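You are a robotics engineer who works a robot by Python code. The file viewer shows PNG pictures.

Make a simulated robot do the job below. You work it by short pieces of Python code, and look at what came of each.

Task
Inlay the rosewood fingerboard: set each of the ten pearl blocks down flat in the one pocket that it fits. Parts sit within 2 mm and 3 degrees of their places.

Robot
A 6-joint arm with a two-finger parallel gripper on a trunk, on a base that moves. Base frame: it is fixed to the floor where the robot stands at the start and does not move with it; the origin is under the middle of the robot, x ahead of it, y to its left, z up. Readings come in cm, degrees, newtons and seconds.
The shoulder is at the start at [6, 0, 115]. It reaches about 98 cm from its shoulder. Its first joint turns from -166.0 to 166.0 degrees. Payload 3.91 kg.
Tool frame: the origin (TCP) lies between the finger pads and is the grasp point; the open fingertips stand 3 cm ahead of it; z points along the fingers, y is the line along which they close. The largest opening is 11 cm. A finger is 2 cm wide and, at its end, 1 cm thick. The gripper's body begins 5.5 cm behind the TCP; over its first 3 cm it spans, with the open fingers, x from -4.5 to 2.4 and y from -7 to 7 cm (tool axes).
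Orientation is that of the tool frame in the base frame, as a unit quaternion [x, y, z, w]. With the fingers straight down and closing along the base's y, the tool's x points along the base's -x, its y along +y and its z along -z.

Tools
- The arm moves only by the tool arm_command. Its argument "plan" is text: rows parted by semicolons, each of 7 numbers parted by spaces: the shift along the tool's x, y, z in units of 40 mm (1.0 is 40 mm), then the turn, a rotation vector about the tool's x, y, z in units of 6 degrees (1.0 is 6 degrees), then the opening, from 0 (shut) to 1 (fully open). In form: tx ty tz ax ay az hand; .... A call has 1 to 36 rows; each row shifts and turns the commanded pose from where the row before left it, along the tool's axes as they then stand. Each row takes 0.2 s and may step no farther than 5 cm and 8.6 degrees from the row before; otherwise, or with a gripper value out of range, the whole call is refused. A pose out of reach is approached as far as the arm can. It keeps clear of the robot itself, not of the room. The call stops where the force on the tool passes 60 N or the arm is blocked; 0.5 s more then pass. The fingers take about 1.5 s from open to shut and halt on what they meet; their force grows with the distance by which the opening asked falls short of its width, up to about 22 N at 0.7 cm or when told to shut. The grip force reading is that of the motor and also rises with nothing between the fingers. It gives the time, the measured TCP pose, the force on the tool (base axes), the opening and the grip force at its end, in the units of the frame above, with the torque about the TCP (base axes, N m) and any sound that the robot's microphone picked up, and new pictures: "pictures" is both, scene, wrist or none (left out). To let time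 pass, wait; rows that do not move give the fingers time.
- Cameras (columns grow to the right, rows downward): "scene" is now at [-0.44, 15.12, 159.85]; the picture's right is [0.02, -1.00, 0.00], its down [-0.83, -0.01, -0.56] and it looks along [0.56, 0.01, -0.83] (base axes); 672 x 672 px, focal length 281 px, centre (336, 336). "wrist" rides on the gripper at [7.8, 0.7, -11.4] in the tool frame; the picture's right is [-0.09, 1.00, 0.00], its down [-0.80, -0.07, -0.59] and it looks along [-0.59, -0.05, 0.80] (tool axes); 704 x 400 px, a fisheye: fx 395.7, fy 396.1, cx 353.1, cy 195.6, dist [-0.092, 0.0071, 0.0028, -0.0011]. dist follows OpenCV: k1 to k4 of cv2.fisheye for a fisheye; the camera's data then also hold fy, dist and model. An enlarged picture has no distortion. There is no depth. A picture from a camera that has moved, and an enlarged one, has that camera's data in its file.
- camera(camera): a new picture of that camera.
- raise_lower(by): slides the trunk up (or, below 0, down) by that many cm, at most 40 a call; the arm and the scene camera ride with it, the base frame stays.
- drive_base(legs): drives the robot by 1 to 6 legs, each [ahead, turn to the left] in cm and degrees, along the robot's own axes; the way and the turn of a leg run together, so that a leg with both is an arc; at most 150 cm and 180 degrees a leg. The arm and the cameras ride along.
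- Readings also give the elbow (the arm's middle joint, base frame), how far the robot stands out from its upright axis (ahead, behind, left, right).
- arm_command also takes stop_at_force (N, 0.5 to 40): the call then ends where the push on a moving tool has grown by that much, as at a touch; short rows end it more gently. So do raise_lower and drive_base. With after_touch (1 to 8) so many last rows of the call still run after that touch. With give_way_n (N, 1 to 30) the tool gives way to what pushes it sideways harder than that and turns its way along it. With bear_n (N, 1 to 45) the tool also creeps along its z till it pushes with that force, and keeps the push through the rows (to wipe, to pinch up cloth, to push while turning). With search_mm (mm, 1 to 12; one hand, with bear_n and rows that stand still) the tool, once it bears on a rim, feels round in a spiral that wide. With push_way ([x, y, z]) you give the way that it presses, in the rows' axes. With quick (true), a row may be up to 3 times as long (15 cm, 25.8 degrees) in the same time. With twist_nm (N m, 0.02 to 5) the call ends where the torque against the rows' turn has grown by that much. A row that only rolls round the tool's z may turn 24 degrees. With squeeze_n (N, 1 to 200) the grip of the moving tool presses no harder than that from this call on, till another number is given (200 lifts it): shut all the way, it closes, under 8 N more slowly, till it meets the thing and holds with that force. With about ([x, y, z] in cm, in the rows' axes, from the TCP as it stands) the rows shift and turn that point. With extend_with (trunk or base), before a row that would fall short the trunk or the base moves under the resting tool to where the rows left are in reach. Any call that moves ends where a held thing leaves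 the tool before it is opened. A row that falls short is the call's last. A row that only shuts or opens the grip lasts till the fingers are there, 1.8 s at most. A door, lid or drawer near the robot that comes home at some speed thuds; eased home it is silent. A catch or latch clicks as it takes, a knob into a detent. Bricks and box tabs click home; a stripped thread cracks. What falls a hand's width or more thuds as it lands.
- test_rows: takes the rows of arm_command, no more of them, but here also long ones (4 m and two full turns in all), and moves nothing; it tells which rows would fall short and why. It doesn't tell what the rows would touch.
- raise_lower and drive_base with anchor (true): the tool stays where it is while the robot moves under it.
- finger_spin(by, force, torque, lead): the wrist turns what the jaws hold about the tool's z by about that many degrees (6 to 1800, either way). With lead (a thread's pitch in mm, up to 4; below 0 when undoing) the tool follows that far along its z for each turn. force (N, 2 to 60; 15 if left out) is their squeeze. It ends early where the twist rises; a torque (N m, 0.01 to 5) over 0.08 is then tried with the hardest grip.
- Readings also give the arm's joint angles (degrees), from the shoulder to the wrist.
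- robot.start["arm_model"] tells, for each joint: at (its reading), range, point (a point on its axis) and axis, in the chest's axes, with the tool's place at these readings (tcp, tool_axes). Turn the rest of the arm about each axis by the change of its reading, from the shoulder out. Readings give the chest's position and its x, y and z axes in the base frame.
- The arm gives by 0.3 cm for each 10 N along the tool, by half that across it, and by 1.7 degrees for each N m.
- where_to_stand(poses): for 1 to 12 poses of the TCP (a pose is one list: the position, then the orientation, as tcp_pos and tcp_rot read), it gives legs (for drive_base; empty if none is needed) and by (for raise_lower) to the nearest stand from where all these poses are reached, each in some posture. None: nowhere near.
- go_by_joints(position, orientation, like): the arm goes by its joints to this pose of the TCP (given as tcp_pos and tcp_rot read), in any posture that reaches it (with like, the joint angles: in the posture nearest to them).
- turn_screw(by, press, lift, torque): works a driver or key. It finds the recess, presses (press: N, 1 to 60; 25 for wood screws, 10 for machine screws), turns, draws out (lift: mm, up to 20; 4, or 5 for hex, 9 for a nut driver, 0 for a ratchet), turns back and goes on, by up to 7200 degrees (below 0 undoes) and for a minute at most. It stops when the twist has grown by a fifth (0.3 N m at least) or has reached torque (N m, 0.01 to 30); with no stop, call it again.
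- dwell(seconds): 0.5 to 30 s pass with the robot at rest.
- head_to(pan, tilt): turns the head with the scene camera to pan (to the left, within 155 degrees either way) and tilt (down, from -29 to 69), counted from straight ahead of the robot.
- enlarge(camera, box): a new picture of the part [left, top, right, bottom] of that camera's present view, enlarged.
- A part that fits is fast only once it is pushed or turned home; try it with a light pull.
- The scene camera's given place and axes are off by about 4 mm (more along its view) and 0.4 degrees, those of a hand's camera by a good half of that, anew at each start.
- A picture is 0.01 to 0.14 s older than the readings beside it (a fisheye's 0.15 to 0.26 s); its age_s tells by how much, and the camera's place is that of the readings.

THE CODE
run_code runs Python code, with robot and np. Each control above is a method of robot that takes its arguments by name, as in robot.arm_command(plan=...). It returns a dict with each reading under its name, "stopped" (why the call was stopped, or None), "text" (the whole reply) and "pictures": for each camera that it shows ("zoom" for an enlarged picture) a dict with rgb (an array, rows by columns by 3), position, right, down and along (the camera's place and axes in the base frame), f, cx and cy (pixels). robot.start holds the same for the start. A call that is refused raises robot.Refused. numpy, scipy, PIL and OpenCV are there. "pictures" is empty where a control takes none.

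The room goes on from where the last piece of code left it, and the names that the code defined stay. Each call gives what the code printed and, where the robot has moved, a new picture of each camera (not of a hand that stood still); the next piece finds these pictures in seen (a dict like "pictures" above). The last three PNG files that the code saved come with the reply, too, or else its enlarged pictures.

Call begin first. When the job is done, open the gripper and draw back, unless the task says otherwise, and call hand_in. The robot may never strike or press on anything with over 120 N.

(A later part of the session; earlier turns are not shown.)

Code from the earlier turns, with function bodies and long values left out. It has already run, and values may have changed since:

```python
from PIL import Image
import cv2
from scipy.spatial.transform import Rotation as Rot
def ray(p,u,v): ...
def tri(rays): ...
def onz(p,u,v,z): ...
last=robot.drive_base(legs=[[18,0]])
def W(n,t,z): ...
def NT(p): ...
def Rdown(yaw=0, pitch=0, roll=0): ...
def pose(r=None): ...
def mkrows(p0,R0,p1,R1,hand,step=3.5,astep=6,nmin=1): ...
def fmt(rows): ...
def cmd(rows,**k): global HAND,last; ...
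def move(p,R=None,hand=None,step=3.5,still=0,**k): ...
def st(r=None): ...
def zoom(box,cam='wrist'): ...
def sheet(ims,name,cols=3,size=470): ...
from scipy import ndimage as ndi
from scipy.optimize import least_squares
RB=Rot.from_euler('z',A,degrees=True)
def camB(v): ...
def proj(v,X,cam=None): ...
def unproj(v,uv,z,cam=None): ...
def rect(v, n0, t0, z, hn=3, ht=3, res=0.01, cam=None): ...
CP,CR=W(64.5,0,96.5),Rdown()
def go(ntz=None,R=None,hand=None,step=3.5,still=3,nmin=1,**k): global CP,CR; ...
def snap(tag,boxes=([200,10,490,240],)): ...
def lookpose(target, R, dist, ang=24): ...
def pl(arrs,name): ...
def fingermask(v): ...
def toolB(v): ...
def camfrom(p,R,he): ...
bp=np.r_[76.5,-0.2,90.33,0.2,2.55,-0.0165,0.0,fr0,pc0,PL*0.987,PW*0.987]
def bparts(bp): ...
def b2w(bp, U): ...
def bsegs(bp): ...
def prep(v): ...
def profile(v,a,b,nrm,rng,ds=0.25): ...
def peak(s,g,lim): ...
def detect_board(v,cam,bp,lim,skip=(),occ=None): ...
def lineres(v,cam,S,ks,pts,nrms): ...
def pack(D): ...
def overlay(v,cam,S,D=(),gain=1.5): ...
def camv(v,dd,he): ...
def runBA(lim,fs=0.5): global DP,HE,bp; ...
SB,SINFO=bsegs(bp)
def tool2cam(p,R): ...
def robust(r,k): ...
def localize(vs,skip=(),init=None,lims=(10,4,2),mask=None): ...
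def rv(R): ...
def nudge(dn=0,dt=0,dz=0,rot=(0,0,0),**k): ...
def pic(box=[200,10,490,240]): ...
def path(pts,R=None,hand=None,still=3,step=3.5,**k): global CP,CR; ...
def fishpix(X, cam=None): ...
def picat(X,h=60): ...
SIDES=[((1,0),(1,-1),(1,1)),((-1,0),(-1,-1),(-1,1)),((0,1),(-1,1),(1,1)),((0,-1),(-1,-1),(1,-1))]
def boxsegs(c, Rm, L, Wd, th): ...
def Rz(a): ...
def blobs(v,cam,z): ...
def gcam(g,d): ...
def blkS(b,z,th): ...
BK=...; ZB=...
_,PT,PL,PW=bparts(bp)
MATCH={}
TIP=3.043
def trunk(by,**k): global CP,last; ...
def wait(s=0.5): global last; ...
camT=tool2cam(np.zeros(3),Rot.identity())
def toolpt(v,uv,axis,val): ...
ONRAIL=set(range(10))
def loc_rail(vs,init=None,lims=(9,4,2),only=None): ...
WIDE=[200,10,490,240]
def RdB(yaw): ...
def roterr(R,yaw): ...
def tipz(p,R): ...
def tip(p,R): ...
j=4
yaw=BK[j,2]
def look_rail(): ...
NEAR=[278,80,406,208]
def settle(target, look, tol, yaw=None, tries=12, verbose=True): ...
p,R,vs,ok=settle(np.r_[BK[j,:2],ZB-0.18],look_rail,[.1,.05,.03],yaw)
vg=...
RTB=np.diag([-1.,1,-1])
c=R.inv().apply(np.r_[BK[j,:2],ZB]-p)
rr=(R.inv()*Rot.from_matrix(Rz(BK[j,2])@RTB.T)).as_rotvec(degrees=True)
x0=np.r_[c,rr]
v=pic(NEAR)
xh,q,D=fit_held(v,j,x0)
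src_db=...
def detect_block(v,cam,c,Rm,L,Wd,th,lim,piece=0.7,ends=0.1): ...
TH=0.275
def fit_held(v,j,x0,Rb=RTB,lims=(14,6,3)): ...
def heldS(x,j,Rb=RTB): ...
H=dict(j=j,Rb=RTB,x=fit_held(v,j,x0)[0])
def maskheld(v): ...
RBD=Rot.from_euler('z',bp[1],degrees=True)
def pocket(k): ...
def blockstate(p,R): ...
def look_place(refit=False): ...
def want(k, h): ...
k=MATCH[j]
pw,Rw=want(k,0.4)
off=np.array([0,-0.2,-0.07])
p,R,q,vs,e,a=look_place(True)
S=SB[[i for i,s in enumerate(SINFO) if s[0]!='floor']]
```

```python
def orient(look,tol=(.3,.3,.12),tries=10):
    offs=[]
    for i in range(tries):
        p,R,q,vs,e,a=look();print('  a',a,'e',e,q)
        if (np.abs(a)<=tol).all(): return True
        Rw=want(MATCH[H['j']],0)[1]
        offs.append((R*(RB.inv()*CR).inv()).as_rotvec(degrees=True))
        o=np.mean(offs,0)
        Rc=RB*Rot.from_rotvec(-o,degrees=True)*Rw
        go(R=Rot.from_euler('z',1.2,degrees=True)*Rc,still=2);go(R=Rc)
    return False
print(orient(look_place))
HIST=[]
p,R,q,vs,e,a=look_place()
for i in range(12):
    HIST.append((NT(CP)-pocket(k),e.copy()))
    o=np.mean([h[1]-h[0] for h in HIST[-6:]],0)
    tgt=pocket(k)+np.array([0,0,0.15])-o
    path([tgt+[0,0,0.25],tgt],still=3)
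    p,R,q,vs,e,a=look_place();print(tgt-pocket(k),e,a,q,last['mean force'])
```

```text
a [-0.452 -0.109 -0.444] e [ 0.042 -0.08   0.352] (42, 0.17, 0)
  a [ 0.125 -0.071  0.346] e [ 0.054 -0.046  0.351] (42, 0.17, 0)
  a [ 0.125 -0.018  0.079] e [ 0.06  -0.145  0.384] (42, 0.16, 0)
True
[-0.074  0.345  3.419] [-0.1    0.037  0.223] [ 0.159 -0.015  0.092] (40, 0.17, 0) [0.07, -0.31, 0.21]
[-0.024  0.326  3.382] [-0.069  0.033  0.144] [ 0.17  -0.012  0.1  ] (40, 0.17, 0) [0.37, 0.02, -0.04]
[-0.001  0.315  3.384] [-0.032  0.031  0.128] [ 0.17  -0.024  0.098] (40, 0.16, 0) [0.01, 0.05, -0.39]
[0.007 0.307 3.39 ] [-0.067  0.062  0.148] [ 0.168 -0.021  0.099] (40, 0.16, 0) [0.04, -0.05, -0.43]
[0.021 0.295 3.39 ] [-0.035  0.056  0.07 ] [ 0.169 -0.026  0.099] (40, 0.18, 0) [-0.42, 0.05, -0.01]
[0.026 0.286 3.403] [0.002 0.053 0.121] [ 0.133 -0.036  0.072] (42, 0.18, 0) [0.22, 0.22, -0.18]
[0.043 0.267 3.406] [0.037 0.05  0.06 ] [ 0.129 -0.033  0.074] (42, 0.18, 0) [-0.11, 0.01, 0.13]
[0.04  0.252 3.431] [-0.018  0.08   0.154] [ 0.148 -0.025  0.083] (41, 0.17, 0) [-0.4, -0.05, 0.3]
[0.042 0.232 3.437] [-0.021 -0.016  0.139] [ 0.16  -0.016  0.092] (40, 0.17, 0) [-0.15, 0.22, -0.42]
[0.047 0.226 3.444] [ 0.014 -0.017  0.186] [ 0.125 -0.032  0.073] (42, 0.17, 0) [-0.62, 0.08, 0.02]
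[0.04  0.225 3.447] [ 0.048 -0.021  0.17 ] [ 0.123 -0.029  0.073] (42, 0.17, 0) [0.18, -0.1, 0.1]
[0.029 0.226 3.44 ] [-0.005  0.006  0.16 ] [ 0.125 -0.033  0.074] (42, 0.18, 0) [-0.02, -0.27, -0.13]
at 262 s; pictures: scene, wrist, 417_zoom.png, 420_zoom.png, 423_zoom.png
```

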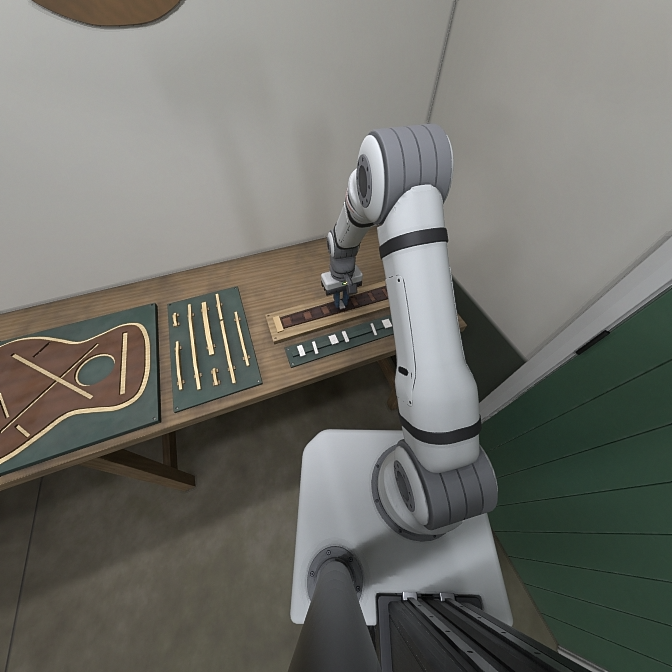

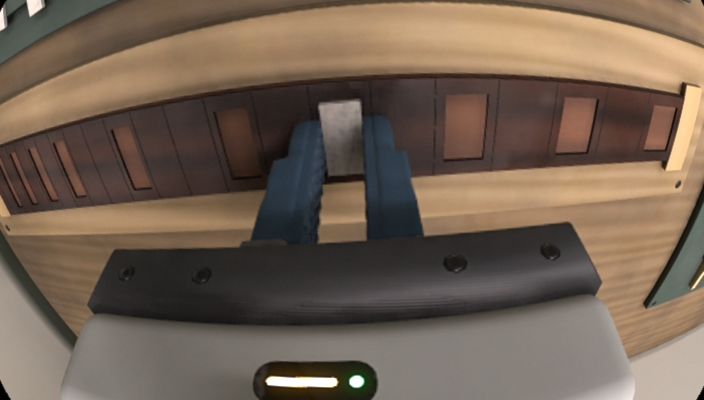

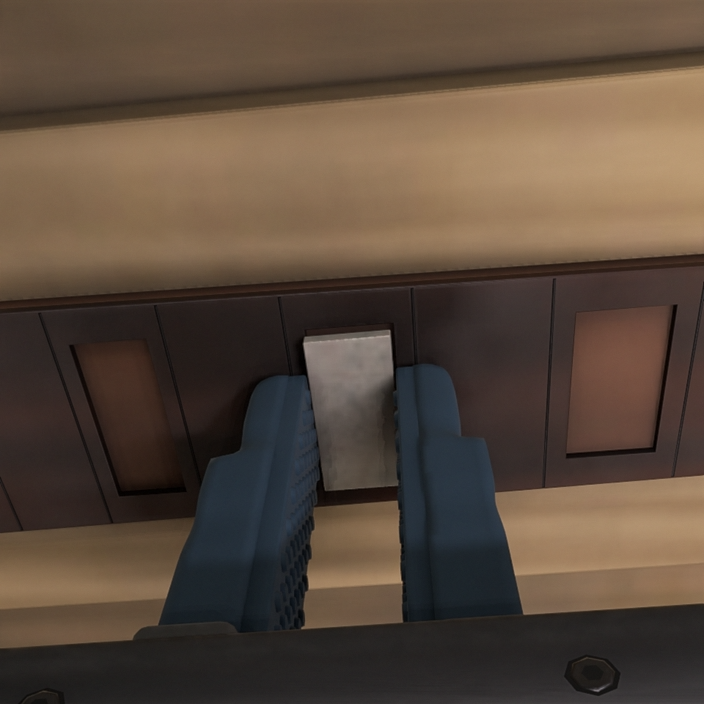

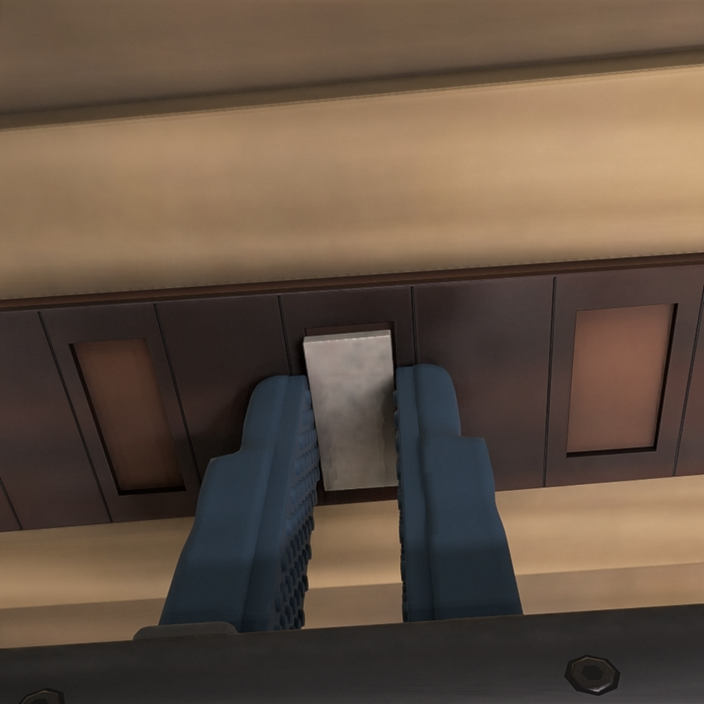

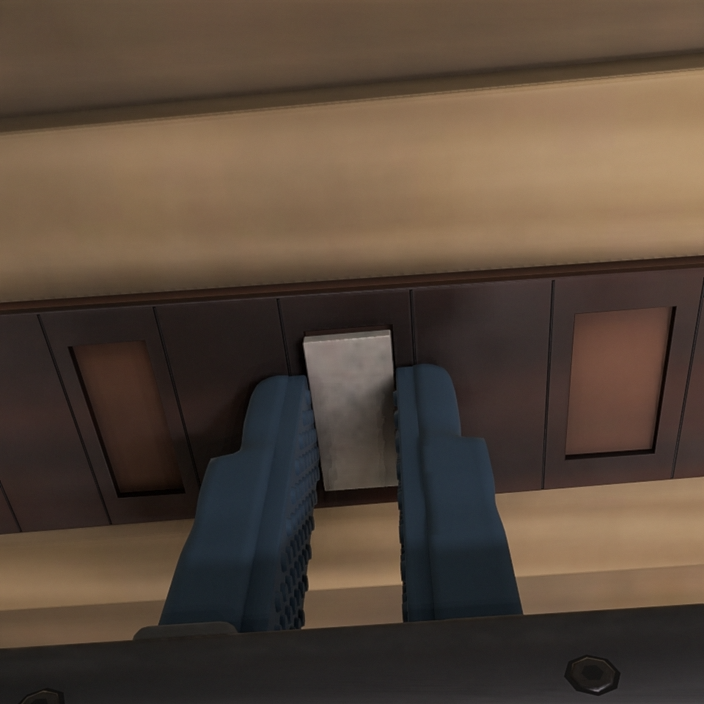

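```python
nudge(dz=-0.27,nmin=3,still=4)
p,R,q,vs,e,a=look_place(True);print(e,a,q,last['mean force'],'tip above board',tipz(p,R)-bp[2])
Image.fromarray(H['vn']['rgb']).save('s1.png')
```

```text
held [ 0.001  0.     2.885 -0.004  0.318  0.043 -0.004  0.012] (26, 0.33, 0, [7, 0, 7, 7, 2, 0, 3, 0])
[-0.085 -0.036 -0.079] [ 0.146 -0.015  0.09 ] (39, 0.17, 0) [-0.5, -0.22, 0.78] tip above board 0.06293203632152711
at 264 s; pictures: scene, wrist, s1.png
```

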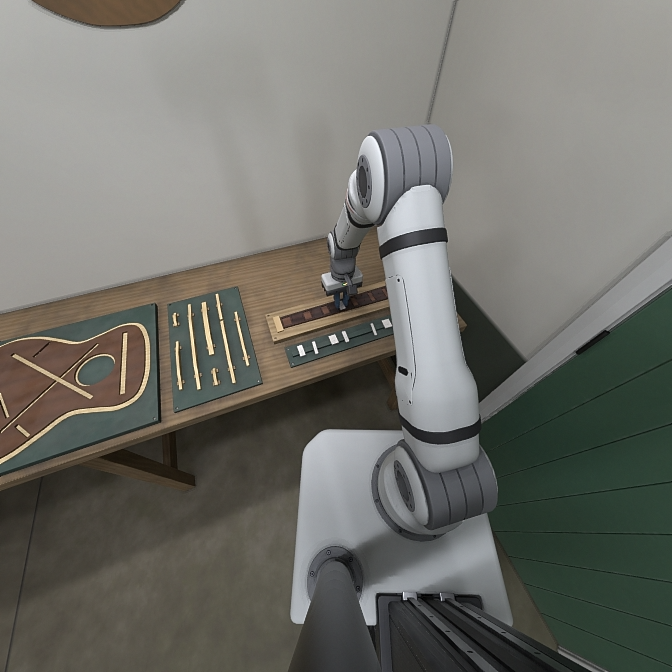

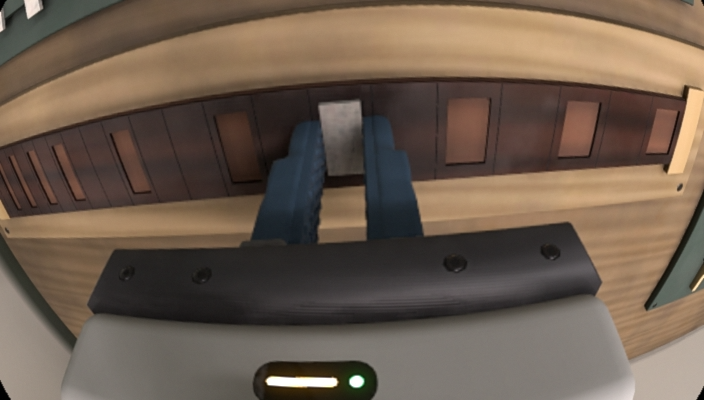

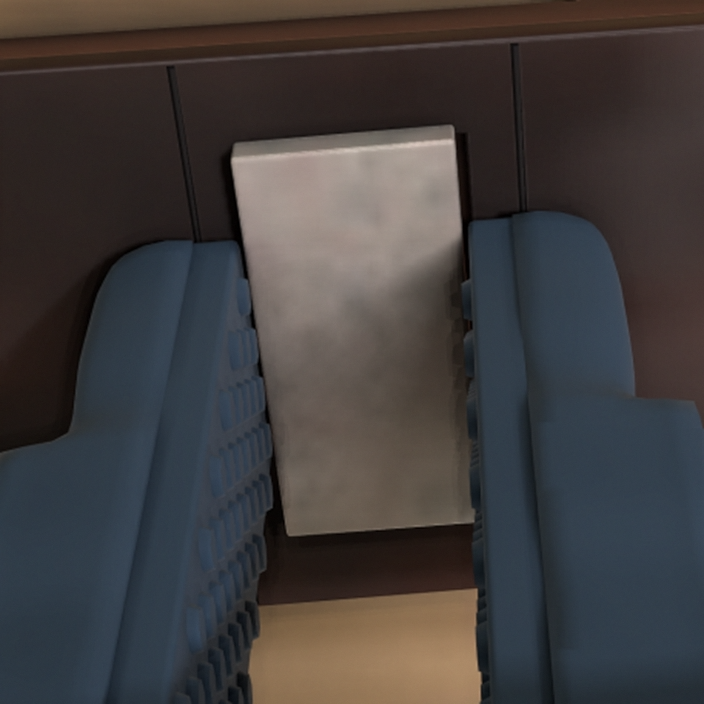

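```python
ims=[H['vn']['rgb']]
for i in range(5):
    nudge(dn=-e[0]*0.7,dt=-e[1]*0.7,still=4)
    p,R,q,vs,e,a=look_place(True);print(NT(CP)-pocket(k),e,a,q,last['mean force'],'tip',round(tipz(p,R)-bp[2],3))
    ims.append(H['vn']['rgb'])
    if abs(e[0])<0.03 and abs(e[1])<0.03: break
sheet([im[60:600,170:560] for im in ims],'s1.png',3,520)
```

```text
held [ 0.001  0.     2.885 -0.005  0.318  0.038 -0.005  0.013] (26, 0.33, 0, [7, 0, 7, 7, 2, 0, 3, 0])
[0.089 0.252 3.17 ] [ 0.053  0.02  -0.11 ] [ 0.155 -0.019  0.085] (38, 0.16, 0) [-0.28, 0.47, -0.09] tip 0.032
   held [ 0.001  0.     2.885 -0.005  0.318  0.03  -0.005  0.012] (26, 0.31, 0, [7, 0, 7, 7, 2, 0, 3, 0])
[0.052 0.238 3.17 ] [-0.033 -0.04  -0.052] [ 0.15  -0.026  0.084] (39, 0.17, 0) [0.41, 0.08, 0.42] tip 0.09
   held [ 0.001 -0.     2.885 -0.005  0.318  0.027 -0.005  0.011] (25, 0.35, 0, [6, 0, 7, 7, 2, 0, 3, 0])
[0.075 0.266 3.17 ] [ 0.02   0.046 -0.074] [ 0.137 -0.03   0.079] (39, 0.16, 0) [-0.08, -0.46, -0.04] tip 0.068
   held [ 0.001 -0.     2.885 -0.005  0.319  0.027 -0.005  0.011] (25, 0.33, 0, [6, 0, 7, 7, 2, 0, 3, 0])
[0.061 0.234 3.17 ] [ 0.021  0.046 -0.074] [ 0.139 -0.035  0.079] (39, 0.17, 0) [-0.31, -0.02, 0.29] tip 0.068
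   held [ 0.001 -0.     2.885 -0.005  0.318  0.035 -0.005  0.012] (25, 0.35, 0, [6, 0, 7, 7, 2, 0, 3, 0])
[0.046 0.201 3.17 ] [ 0.035  0.036 -0.084] [ 0.143 -0.045  0.082] (39, 0.17, 0) [0.36, -0.4, 0.76] tip 0.058
at 272 s; pictures: scene, wrist, s1.png
```

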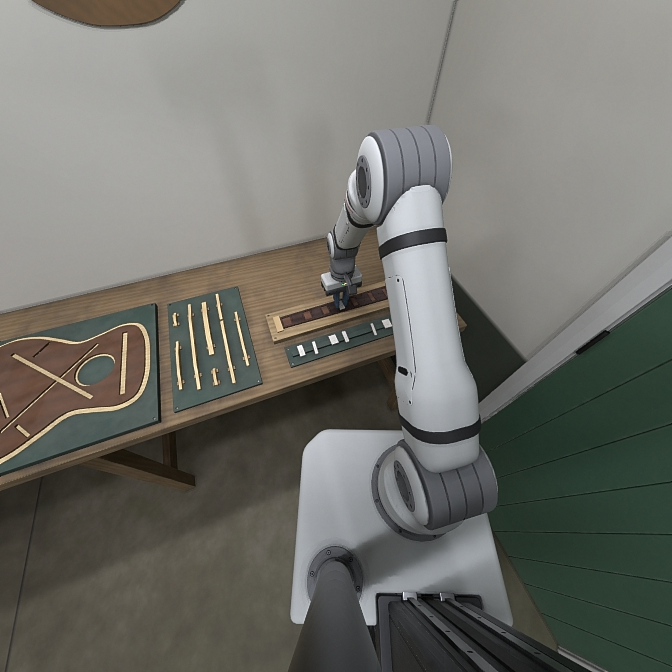

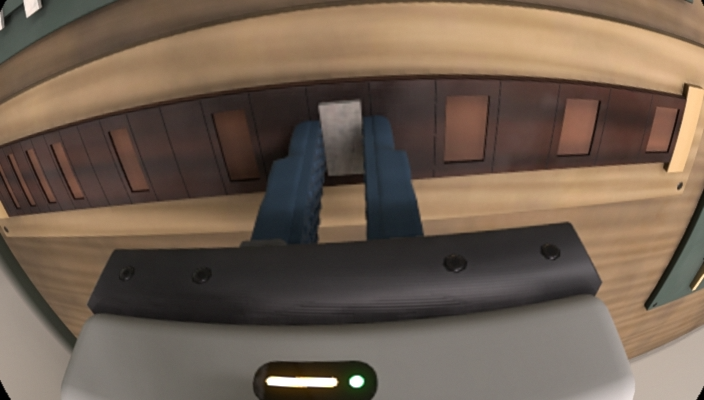

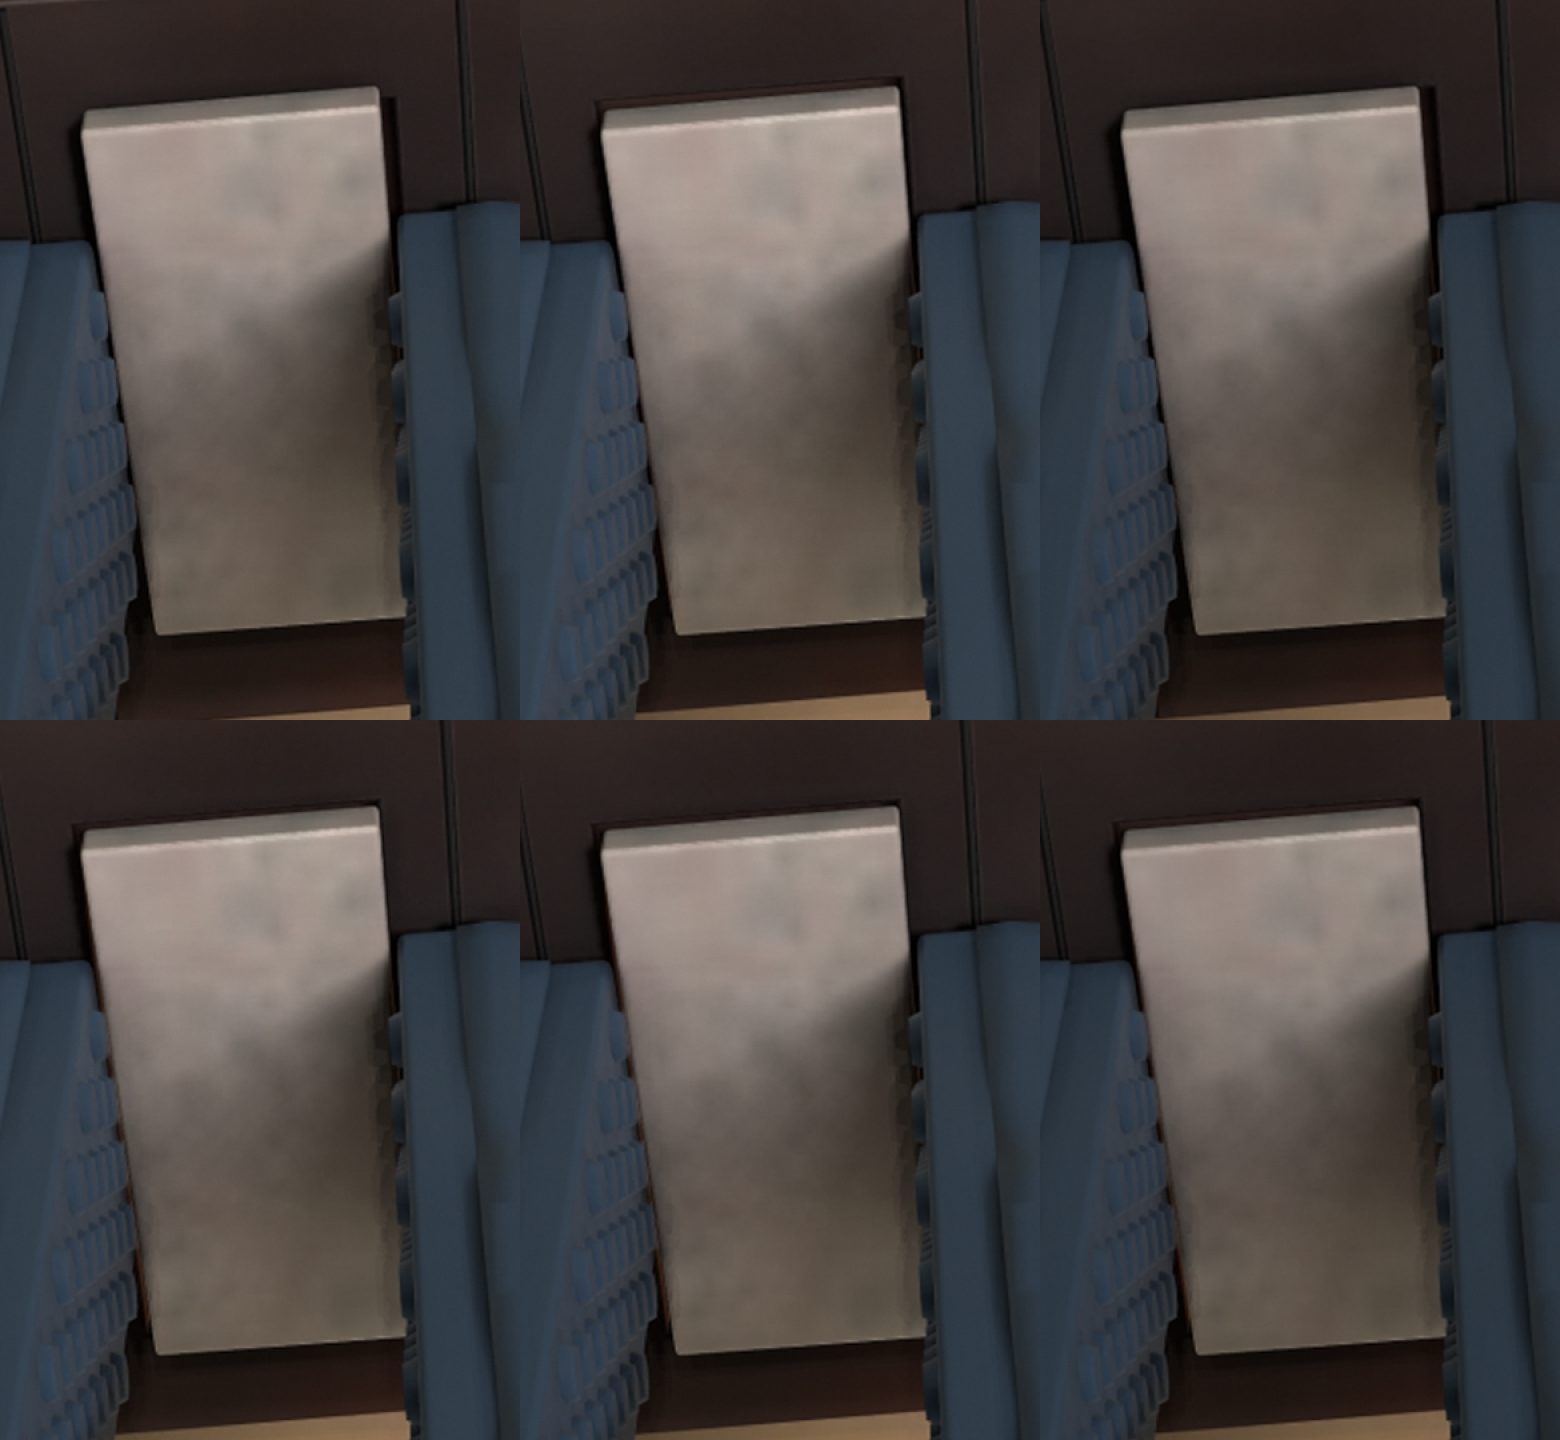

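```python
vn=H['vn'];maskheld(vn)
cam=tool2cam(p,R)
D=detect_board(vn,cam,bp,6);print([(SINFO[d[0]][:2],d[1],round(d[4],2)) for d in D])
im=overlay(vn,cam,S,D,2.0)
Image.fromarray(cv2.resize(im[20:320,140:560],None,fx=3,fy=3,interpolation=cv2.INTER_CUBIC)).save('s1.png')
p2,R2,q2=localize([vs[0],vn]);print(blockstate(p2,R2),q2)
```

```text
[(('fret', 5), 'fret', np.float64(-0.77)), (('fret', 6), 'fret', np.float64(-0.75))]
(array([ 0.035,  0.04 , -0.086]), array([ 0.056, -0.051,  0.027])) (41, 0.18, 0)
at 272 s; pictures: s1.png
```

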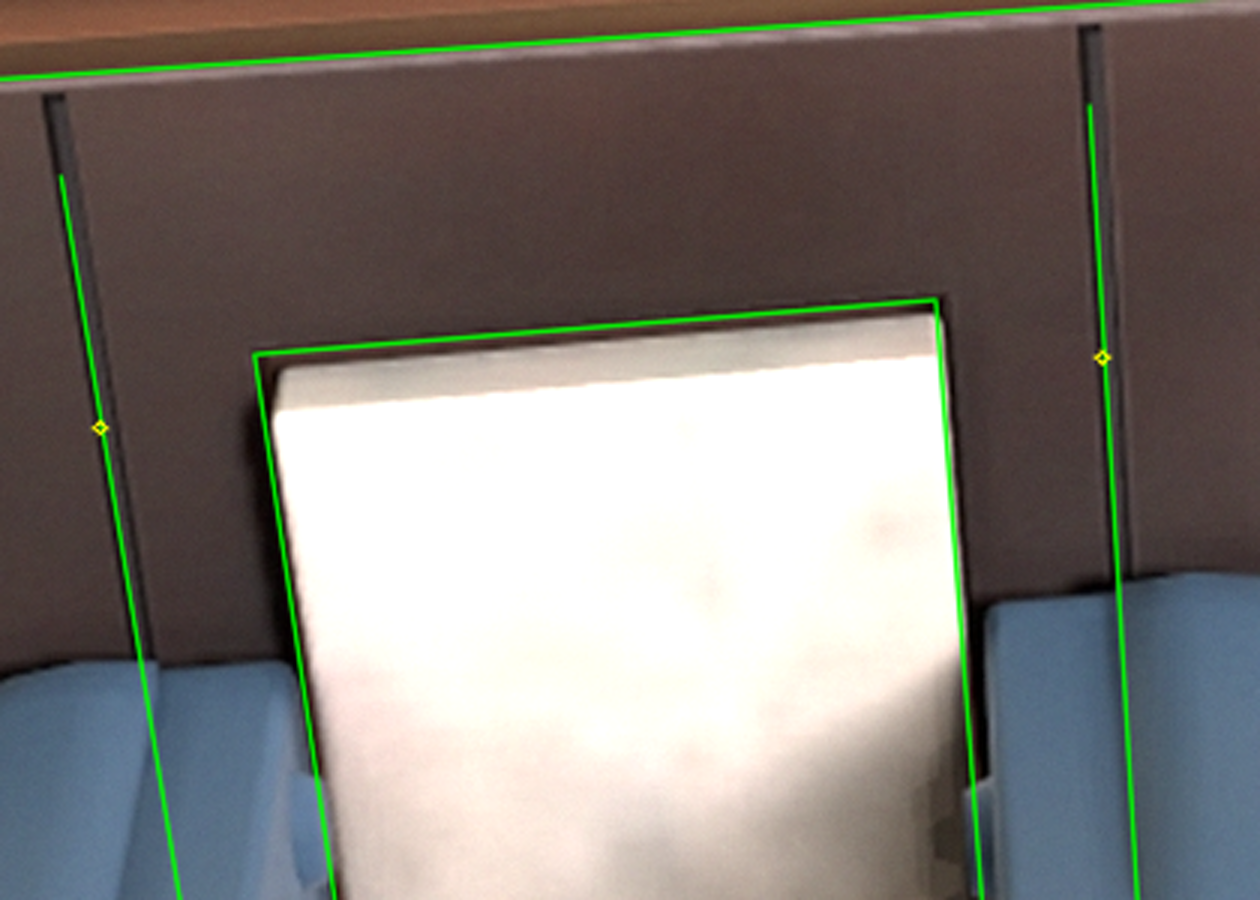

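```python
def trim(hz=-0.07,tol=(.025,.022),zr=(-.14,-.02),tries=25):
    k=MATCH[H['j']];hist=[]
    for i in range(tries):
        p,R,q,vs,e,a=look_place();F=last['mean force']
        print('  ',i,e,a,q,F)
        if abs(e[0])<=tol[0] and abs(e[1])<=tol[1] and zr[0]<=e[2]<=zr[1]: return True,p,R,e,a
        if F[2]>6: nudge(dz=0.15);continue
        hist.append(e-NT(CP))
        o=0.6*np.mean(hist[-5:],0)+0.4*hist[-1]
        tgt=np.array([0,0,hz])-o
        if len(hist)>1 and np.abs(e-eprev).max()<0.008: tgt=tgt-0.5*(e-[0,0,hz])
        eprev=e
        go(tgt,still=3)
    return False,p,R,e,a
ok,p,R,e,a=trim();print(ok)
if ok:
    go(hand=(BK[j,4]+0.5)/11,still=4);wait();st()
    v1=pic(NEAR)
    nudge(dz=2.0,nmin=3);go(hand=0.5);wait()
    v2=pic(NEAR)
    sheet([v1['rgb'],v2['rgb']],'s1.png',2,704)
```

```text
0 [ 0.035  0.036 -0.085] [ 0.137 -0.043  0.078] (39, 0.17, 0) [0.15, -0.63, 0.55]
   1 [ 0.016 -0.023 -0.105] [ 0.226 -0.026  0.108] (42, 0.17, 0) [0.05, 1.21, 0.18]
   2 [ 0.014 -0.022 -0.109] [ 0.234 -0.019  0.097] (42, 0.19, 0) [-0.72, 1.23, -0.01]
   3 [ 0.033 -0.023 -0.039] [ 0.141 -0.033  0.084] (39, 0.17, 0) [0.19, -0.23, 0.2]
   4 [-0.06  -0.059 -0.061] [ 0.176 -0.024  0.107] (42, 0.18, 0) [0.04, 0.27, 0.65]
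   5 [-0.059 -0.057 -0.064] [ 0.189 -0.031  0.113] (42, 0.18, 0) [-0.02, 0.41, 0.8]
   6 [-0.007  0.026 -0.098] [ 0.131 -0.019  0.078] (39, 0.17, 0) [-0.16, -0.56, 0.02]
   7 [-0.005  0.026 -0.096] [ 0.132 -0.029  0.077] (39, 0.17, 0) [0.65, -0.91, 0.0]
   8 [ 0.035  0.024 -0.051] [ 0.144 -0.039  0.084] (39, 0.17, 0) [-0.01, 0.29, 0.17]
   9 [ 0.033  0.025 -0.049] [ 0.144 -0.037  0.083] (39, 0.17, 0) [0.27, -0.03, -0.34]
   10 [ 0.034  0.024 -0.049] [ 0.148 -0.03   0.087] (39, 0.16, 0) [-0.16, -0.45, 0.27]
   11 [-0.044  0.052 -0.068] [ 0.162 -0.028  0.092] (40, 0.17, 0) [0.45, -0.33, -0.19]
   12 [-0.044  0.052 -0.068] [ 0.158 -0.03   0.089] (40, 0.17, 0) [0.04, -0.18, 0.27]
   13 [ 0.022 -0.053 -0.076] [ 0.206 -0.026  0.124] (42, 0.17, 0) [-0.74, 1.24, 0.15]
   14 [ 0.026 -0.058 -0.073] [ 0.205 -0.03   0.112] (42, 0.17, 0) [-0.36, 1.08, 0.4]
   15 [ 0.066  0.028 -0.091] [ 0.133 -0.03   0.074] (39, 0.16, 0) [-0.34, -0.3, 0.05]
   16 [-0.001 -0.033 -0.066] [ 0.171 -0.023  0.099] (42, 0.17, 0) [0.53, -0.21, -0.21]
   17 [-0.068  0.001 -0.072] [ 0.141 -0.037  0.085] (39, 0.17, 0) [0.15, -0.14, 0.25]
   18 [-0.076  0.002 -0.074] [ 0.161 -0.019  0.087] (39, 0.16, 0) [-0.28, -0.15, 0.67]
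   19 [ 0.045 -0.031 -0.03 ] [ 0.141 -0.031  0.083] (39, 0.17, 0) [-0.06, 0.06, 0.15]
   20 [ 0.043 -0.03  -0.033] [ 0.146 -0.038  0.082] (39, 0.17, 0) [-0.5, -0.05, 0.0]
   21 [-0.031  0.003 -0.06 ] [ 0.152 -0.023  0.089] (39, 0.17, 0) [0.27, 0.14, -0.33]
   22 [-0.032  0.004 -0.06 ] [ 0.15  -0.022  0.087] (39, 0.17, 0) [0.3, -0.48, 0.1]
   23 [ 0.006  0.034 -0.097] [ 0.149 -0.026  0.085] (39, 0.17, 0) [-0.02, 0.06, -0.05]
   24 [ 0.007  0.035 -0.096] [ 0.147 -0.025  0.086] (39, 0.17, 0) [0.05, -0.15, 0.05]
False
at 307 s; pictures: scene, wrist, 518_zoom.png, 521_zoom.png, 524_zoom.png
```

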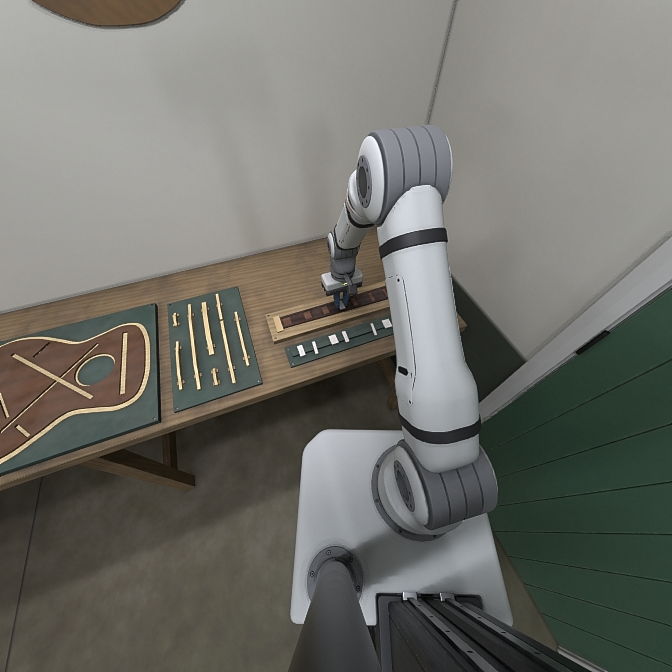

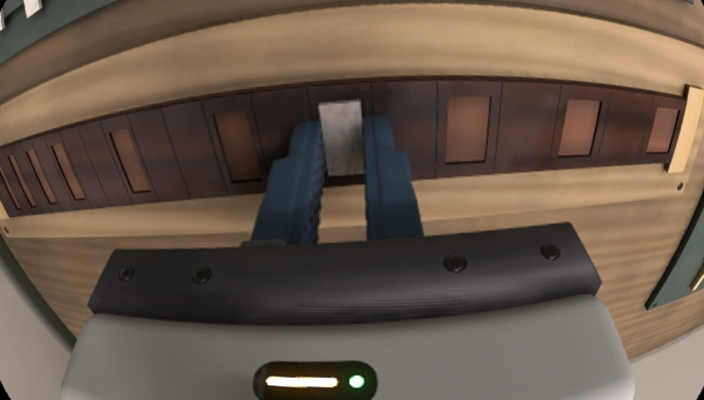

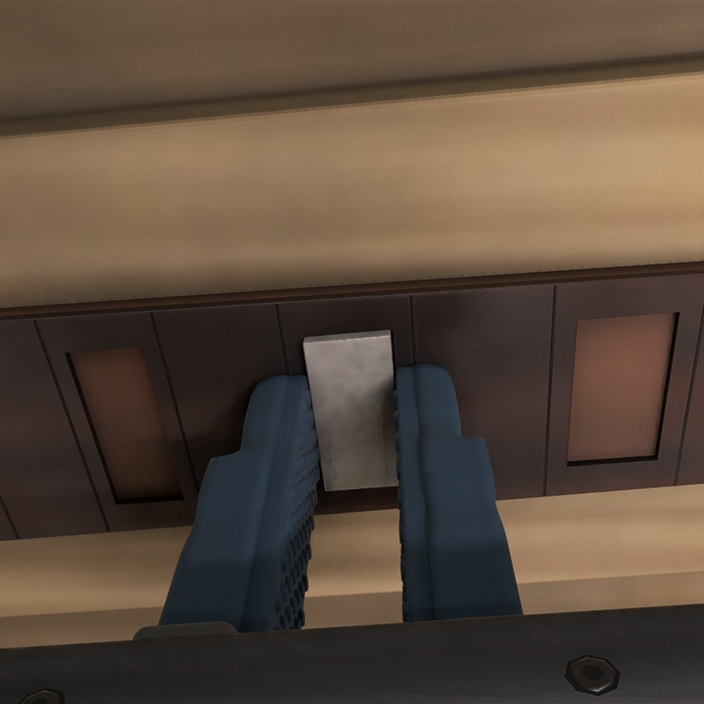

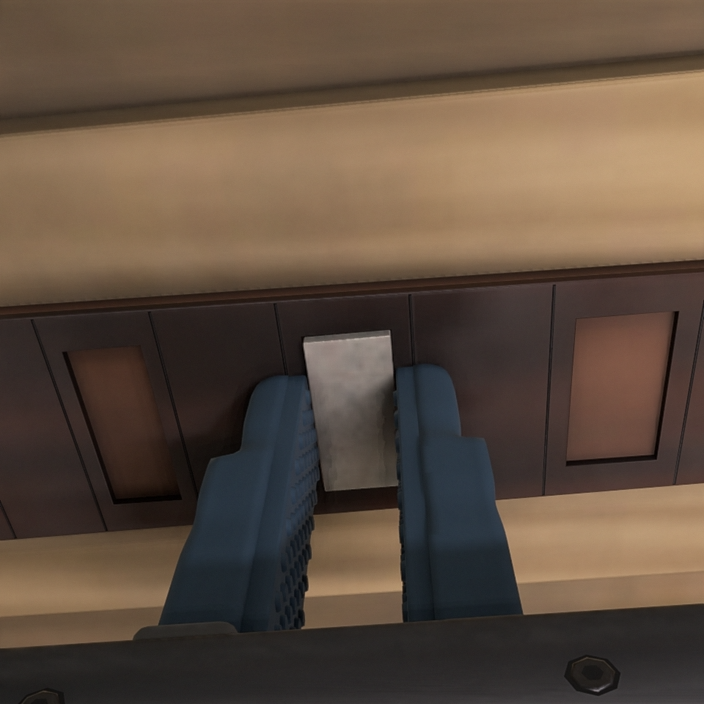

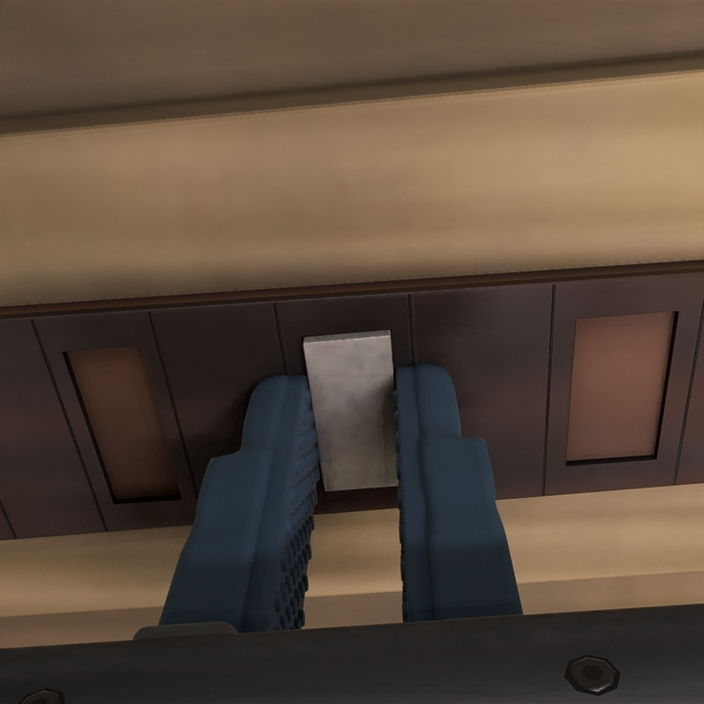

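```python
go(hand=(BK[j,4]+0.5)/11,still=4);wait();st()
v1=pic(NEAR)
nudge(dz=2.0,nmin=3);go(hand=0.6,still=5);wait()
v2=picat(pocket(k),55)
sheet([v1['rgb'],v2['rgb']],'s1.png',2,704)
```

```text
ntz [ 76.433 -15.155  93.45 ] rot(tool) [-0.295 -0.29  -0.56 ] F [0.9, -0.4, 0.9] w 2.08 ff 0.0 t 308.9
at 313 s; pictures: scene, wrist, s1.png
```

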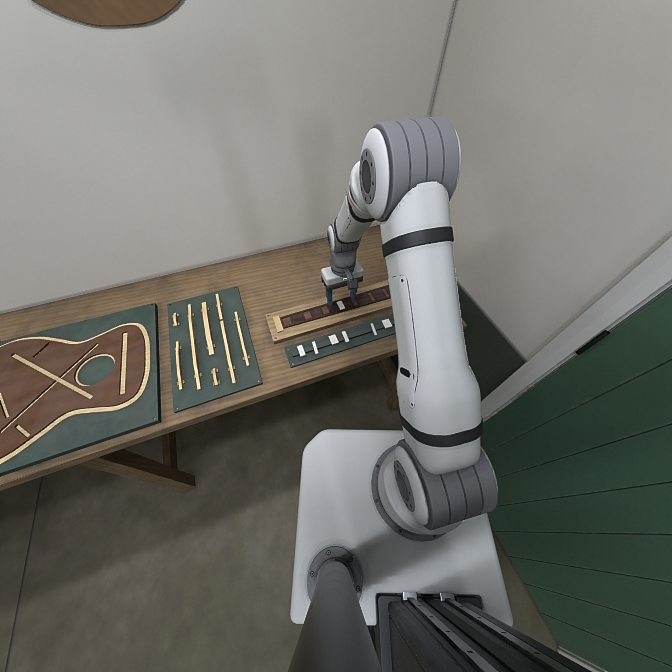

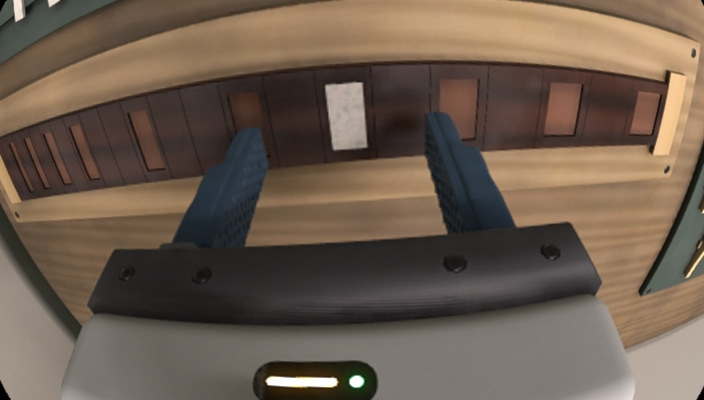

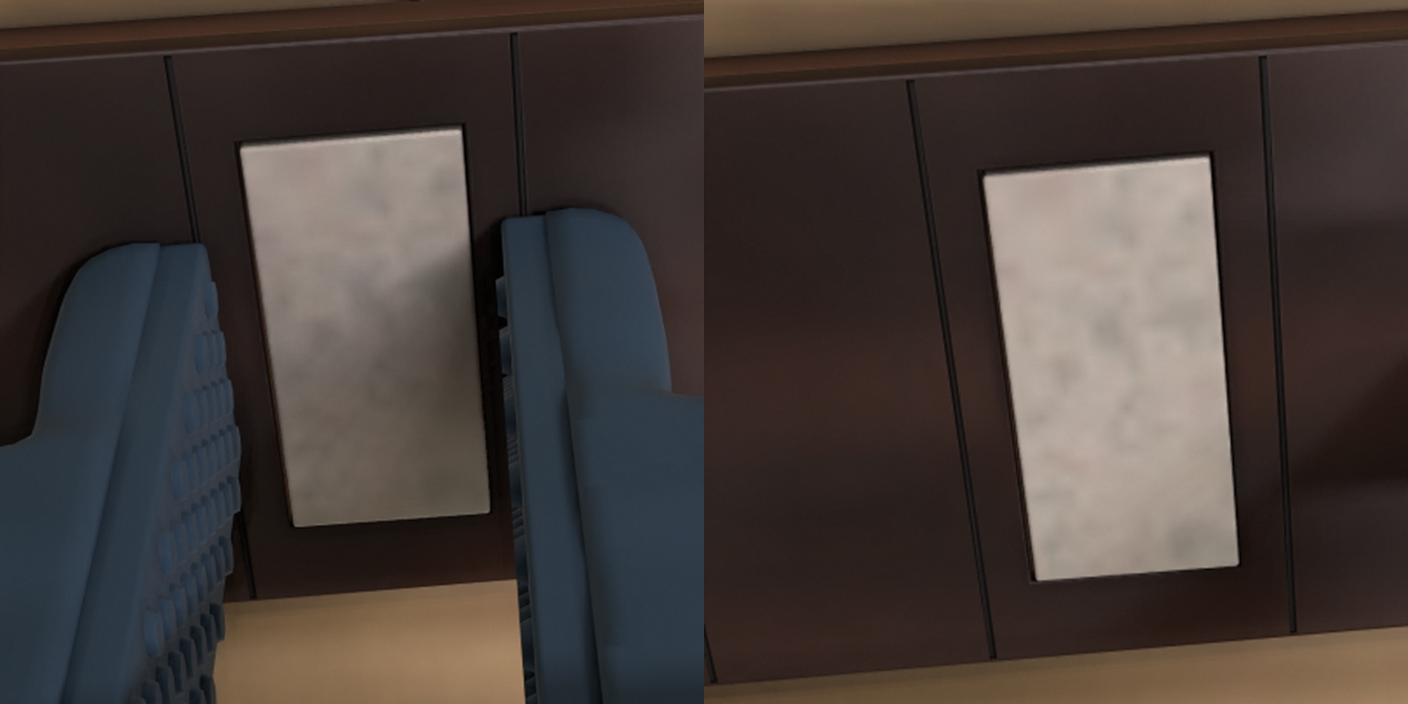

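```python
PLACED={3}
OFFS=[np.array([0.0,-0.22,-0.08])]
ROFF=[np.zeros(3)]
def Rcmd(RwB): return RB*Rot.from_rotvec(-np.mean(ROFF[-6:],0),degrees=True)*RwB
def learn(p,R,rot=True):
    OFFS.append(p-NT(CP))
    if rot: ROFF.append((R*(RB.inv()*CR).inv()).as_rotvec(degrees=True))
def offm(): return np.mean(OFFS[-4:],0)
ROFF=[(R*(RB.inv()*CR).inv()).as_rotvec(degrees=True)];print(ROFF)
def pick_block(j,extra=0,touch=True):
    global H
    yaw=BK[j,2]+extra;width=BK[j,4] if extra==0 else BK[j,3]
    top=np.r_[BK[j,:2],ZB]
    cur=NT(CP)
    if cur[2]<96: go([cur[0],cur[1],96],still=0)
    go(np.r_[top[:2],96]-offm(),Rcmd(RdB(yaw)),hand=(width+1.0)/11,still=3)
    go(top+[0,0,TIP+0.6]-offm(),still=3,nmin=2)
    for i in range(6):
        p,R,q,vs=look_rail();learn(p,R);re=roterr(R,yaw);print(' hover',tip(p,R)-top,re,q)
        assert q[0]>12 and q[1]<0.6,q
        if np.abs(re).max()<0.35 and np.abs(tip(p,R)-top)[:2].max()<0.15: break
        Rc=Rcmd(RdB(yaw))
        go(top+[0,0,TIP+0.5]-offm(),Rot.from_euler('z',1.2,degrees=True)*Rc,still=1);go(R=Rc)
    assert np.abs(tip(p,R)-top)[:2].max()<0.25
    zref=ZB-0.30
    if touch:
        go(top+[0,0,TIP-0.25]-(p-NT(CP)),nmin=3)
        for i in range(8):
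            p,R,q,vs=look_rail();F=last['mean force'];print(' touch',tip(p,R)-top,F)
            if F[2]>1.3: break
            assert tipz(p,R)>ZB-0.55
            nudge(dz=-0.08)
        else: raise Exception('no touch')
        zref=tipz(p,R);assert abs(zref-(ZB-0.3))<0.13,zref
        nudge(dz=0.15+F[2]*0.025)
    else: go(top+[0,0,TIP-0.17]-(p-NT(CP)),nmin=3)
    p,R,vs,ok=settle(np.r_[top[:2],zref+0.125],look_rail,[.12,.06,.03],yaw,tries=20);assert ok
    Rb=(RdB(extra).inv()).as_matrix()
    c=R.inv().apply(top-p);rr=(R.inv()*Rot.from_matrix(Rz(BK[j,2])@Rb.T)).as_rotvec(degrees=True)
    c[2]=TIP-(0.30-(tipz(p,R)-zref))
    x0=np.r_[c,rr]
    xa,qa,_=fit_held(vs[1],j,x0,Rb);print(' open ',xa,qa)
    go(hand=0.0,still=12,squeeze_n=7);wait(1.0);st()
    assert abs(last['grip_width']-width)<0.2 and last['finger_force']>3
    x0=xa[:6].copy();x0[1]=0;x0[5]=0
    vg=pic(NEAR);xb,qb,_=fit_held(vg,j,x0,Rb);print(' shut ',xb,qb)
    nudge(dz=0.6,nmin=3);wait()
    v=pic(NEAR);xc_,qc,D=fit_held(v,j,x0,Rb);print(' lift ',xc_,qc)
    H=dict(j=j,Rb=Rb,x=xc_);ONRAIL.discard(j)
    sheet([vs[1]['rgb'],v['rgb'],overlay(v,camT,heldS(xc_,j,Rb),D,1)],'s1.png',3,520)
    assert np.abs(xc_[:2]-xb[:2]).max()<0.03 and qc[1]<0.9
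def look_place(refit=False):
    wait();vs=[pic(WIDE)]
    if refit:
        vn=pic(NEAR);x,q,D=fit_held(vn,H['j'],H['x'],H['Rb']);H['new']=x;H['vn']=vn;print('   held',x,q)
    for v in vs: maskheld(v)
    p,R,q=localize(vs,skip=PLACED|{MATCH[H['j']]});e,a=blockstate(p,R)
    assert q[0]>=10 and q[1]<0.5,q
    return p,R,q,vs,e,a
def carry():
    k=MATCH[H['j']];pw,Rw=want(k,0.45)
    cur=NT(CP);go([cur[0],cur[1],95.5],still=0,nmin=2)
    t=pw-offm();go([t[0],t[1],95.5],Rcmd(Rw),step=2.5,still=1);go(t,nmin=3)
    for i in range(12):
        p,R,q,vs,e,a=look_place(i==0);learn(p,R);print(' hover',e,a,q)
        if i==0: assert np.abs(H['new'][:2]-H['x'][:2]).max()<0.03
        if (np.abs(a)<=[.35,.3,.15]).all(): break
        Rc=Rcmd(Rw);go(want(k,0.4)[0]-offm(),Rot.from_euler('z',1.2,degrees=True)*Rc,still=1);go(R=Rc)
    else: raise Exception('not square')
    hist=[]
    for i in range(10):
        hist.append(e-NT(CP))
        go(np.array([0,0,0.15])-np.mean(hist[-4:],0),nmin=2)
        p,R,q,vs,e,a=look_place();print(' low  ',e,a,q)
        if np.abs(e[:2]).max()<0.07 and i>0: break
    hist.append(e-NT(CP))
    go(np.array([0,0,-0.08])-np.mean(hist[-3:],0),nmin=3)
def release():
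    j=H['j'];k=MATCH[j];width=last['grip_width']
    go(hand=(width+0.5)/11,still=4);wait();st()
    v1=pic(NEAR)
    nudge(dz=2.2,nmin=3);go(hand=0.6,still=5);wait()
    v2=picat(pocket(k),60);PLACED.add(k)
    sheet([H['vn']['rgb'],v1['rgb'],v2['rgb']],'s2.png',3,540)
def place():
    carry()
    ok,p,R,e,a=trim(hz=-0.09,tol=(.037,.037),zr=(-.16,-.045),tries=25);assert ok
    p,R,q,vs,e,a=look_place(True);print(' final',e,a,last['mean force'])
    assert np.abs(H['new'][:2]-H['x'][:2]).max()<0.04
    release()
pick_block(2)
```

```text
[array([-0.242, -0.17 , -0.186])]
 hover [-0.042 -0.052  0.636] [-0.4   -0.201 -0.256] (117, 0.16, 0)
 hover [0.035 0.077 0.434] [ 0.023 -0.42   0.011] (119, 0.16, 0)
 hover [ 0.04  -0.018  0.49 ] [-0.209  0.221  0.019] (117, 0.14, 0)
 touch [-0.062  0.037 -0.26 ] [0.05, -0.35, -0.04]
 touch [-0.055  0.034 -0.309] [0.11, -0.22, 2.35]
  e [-0.041  0.033  0.053] [-0.214  0.234  0.021] (114, 0.14, 0) [0.0, -0.13, -0.17]
  e [-0.009  0.034  0.008] [-0.222  0.222  0.017] (112, 0.14, 0) [-0.19, 0.15, 0.03]
 open  [-0.016 -0.033  2.876  0.22   0.218 -0.029 -0.     0.003] (48, 0.36, 0, [8, 0, 8, 8, 12, 0, 12, 0])
ntz [65.318 -8.332 92.67 ] rot(tool) [-0.069 -0.247 -0.201] F [0.6, 0.3, -0.8] w 2.07 ff 6.7 t 331.9
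 shut  [-0.021 -0.004  2.876  0.219  0.213  0.149  0.011  0.01 ] (27, 0.39, 0, [8, 0, 8, 8, 1, 0, 2, 0])
 lift  [-0.021 -0.004  2.876  0.219  0.213  0.148  0.012  0.01 ] (26, 0.51, 0, [7, 0, 8, 8, 1, 0, 2, 0])
at 334 s; pictures: scene, wrist, s1.png
```

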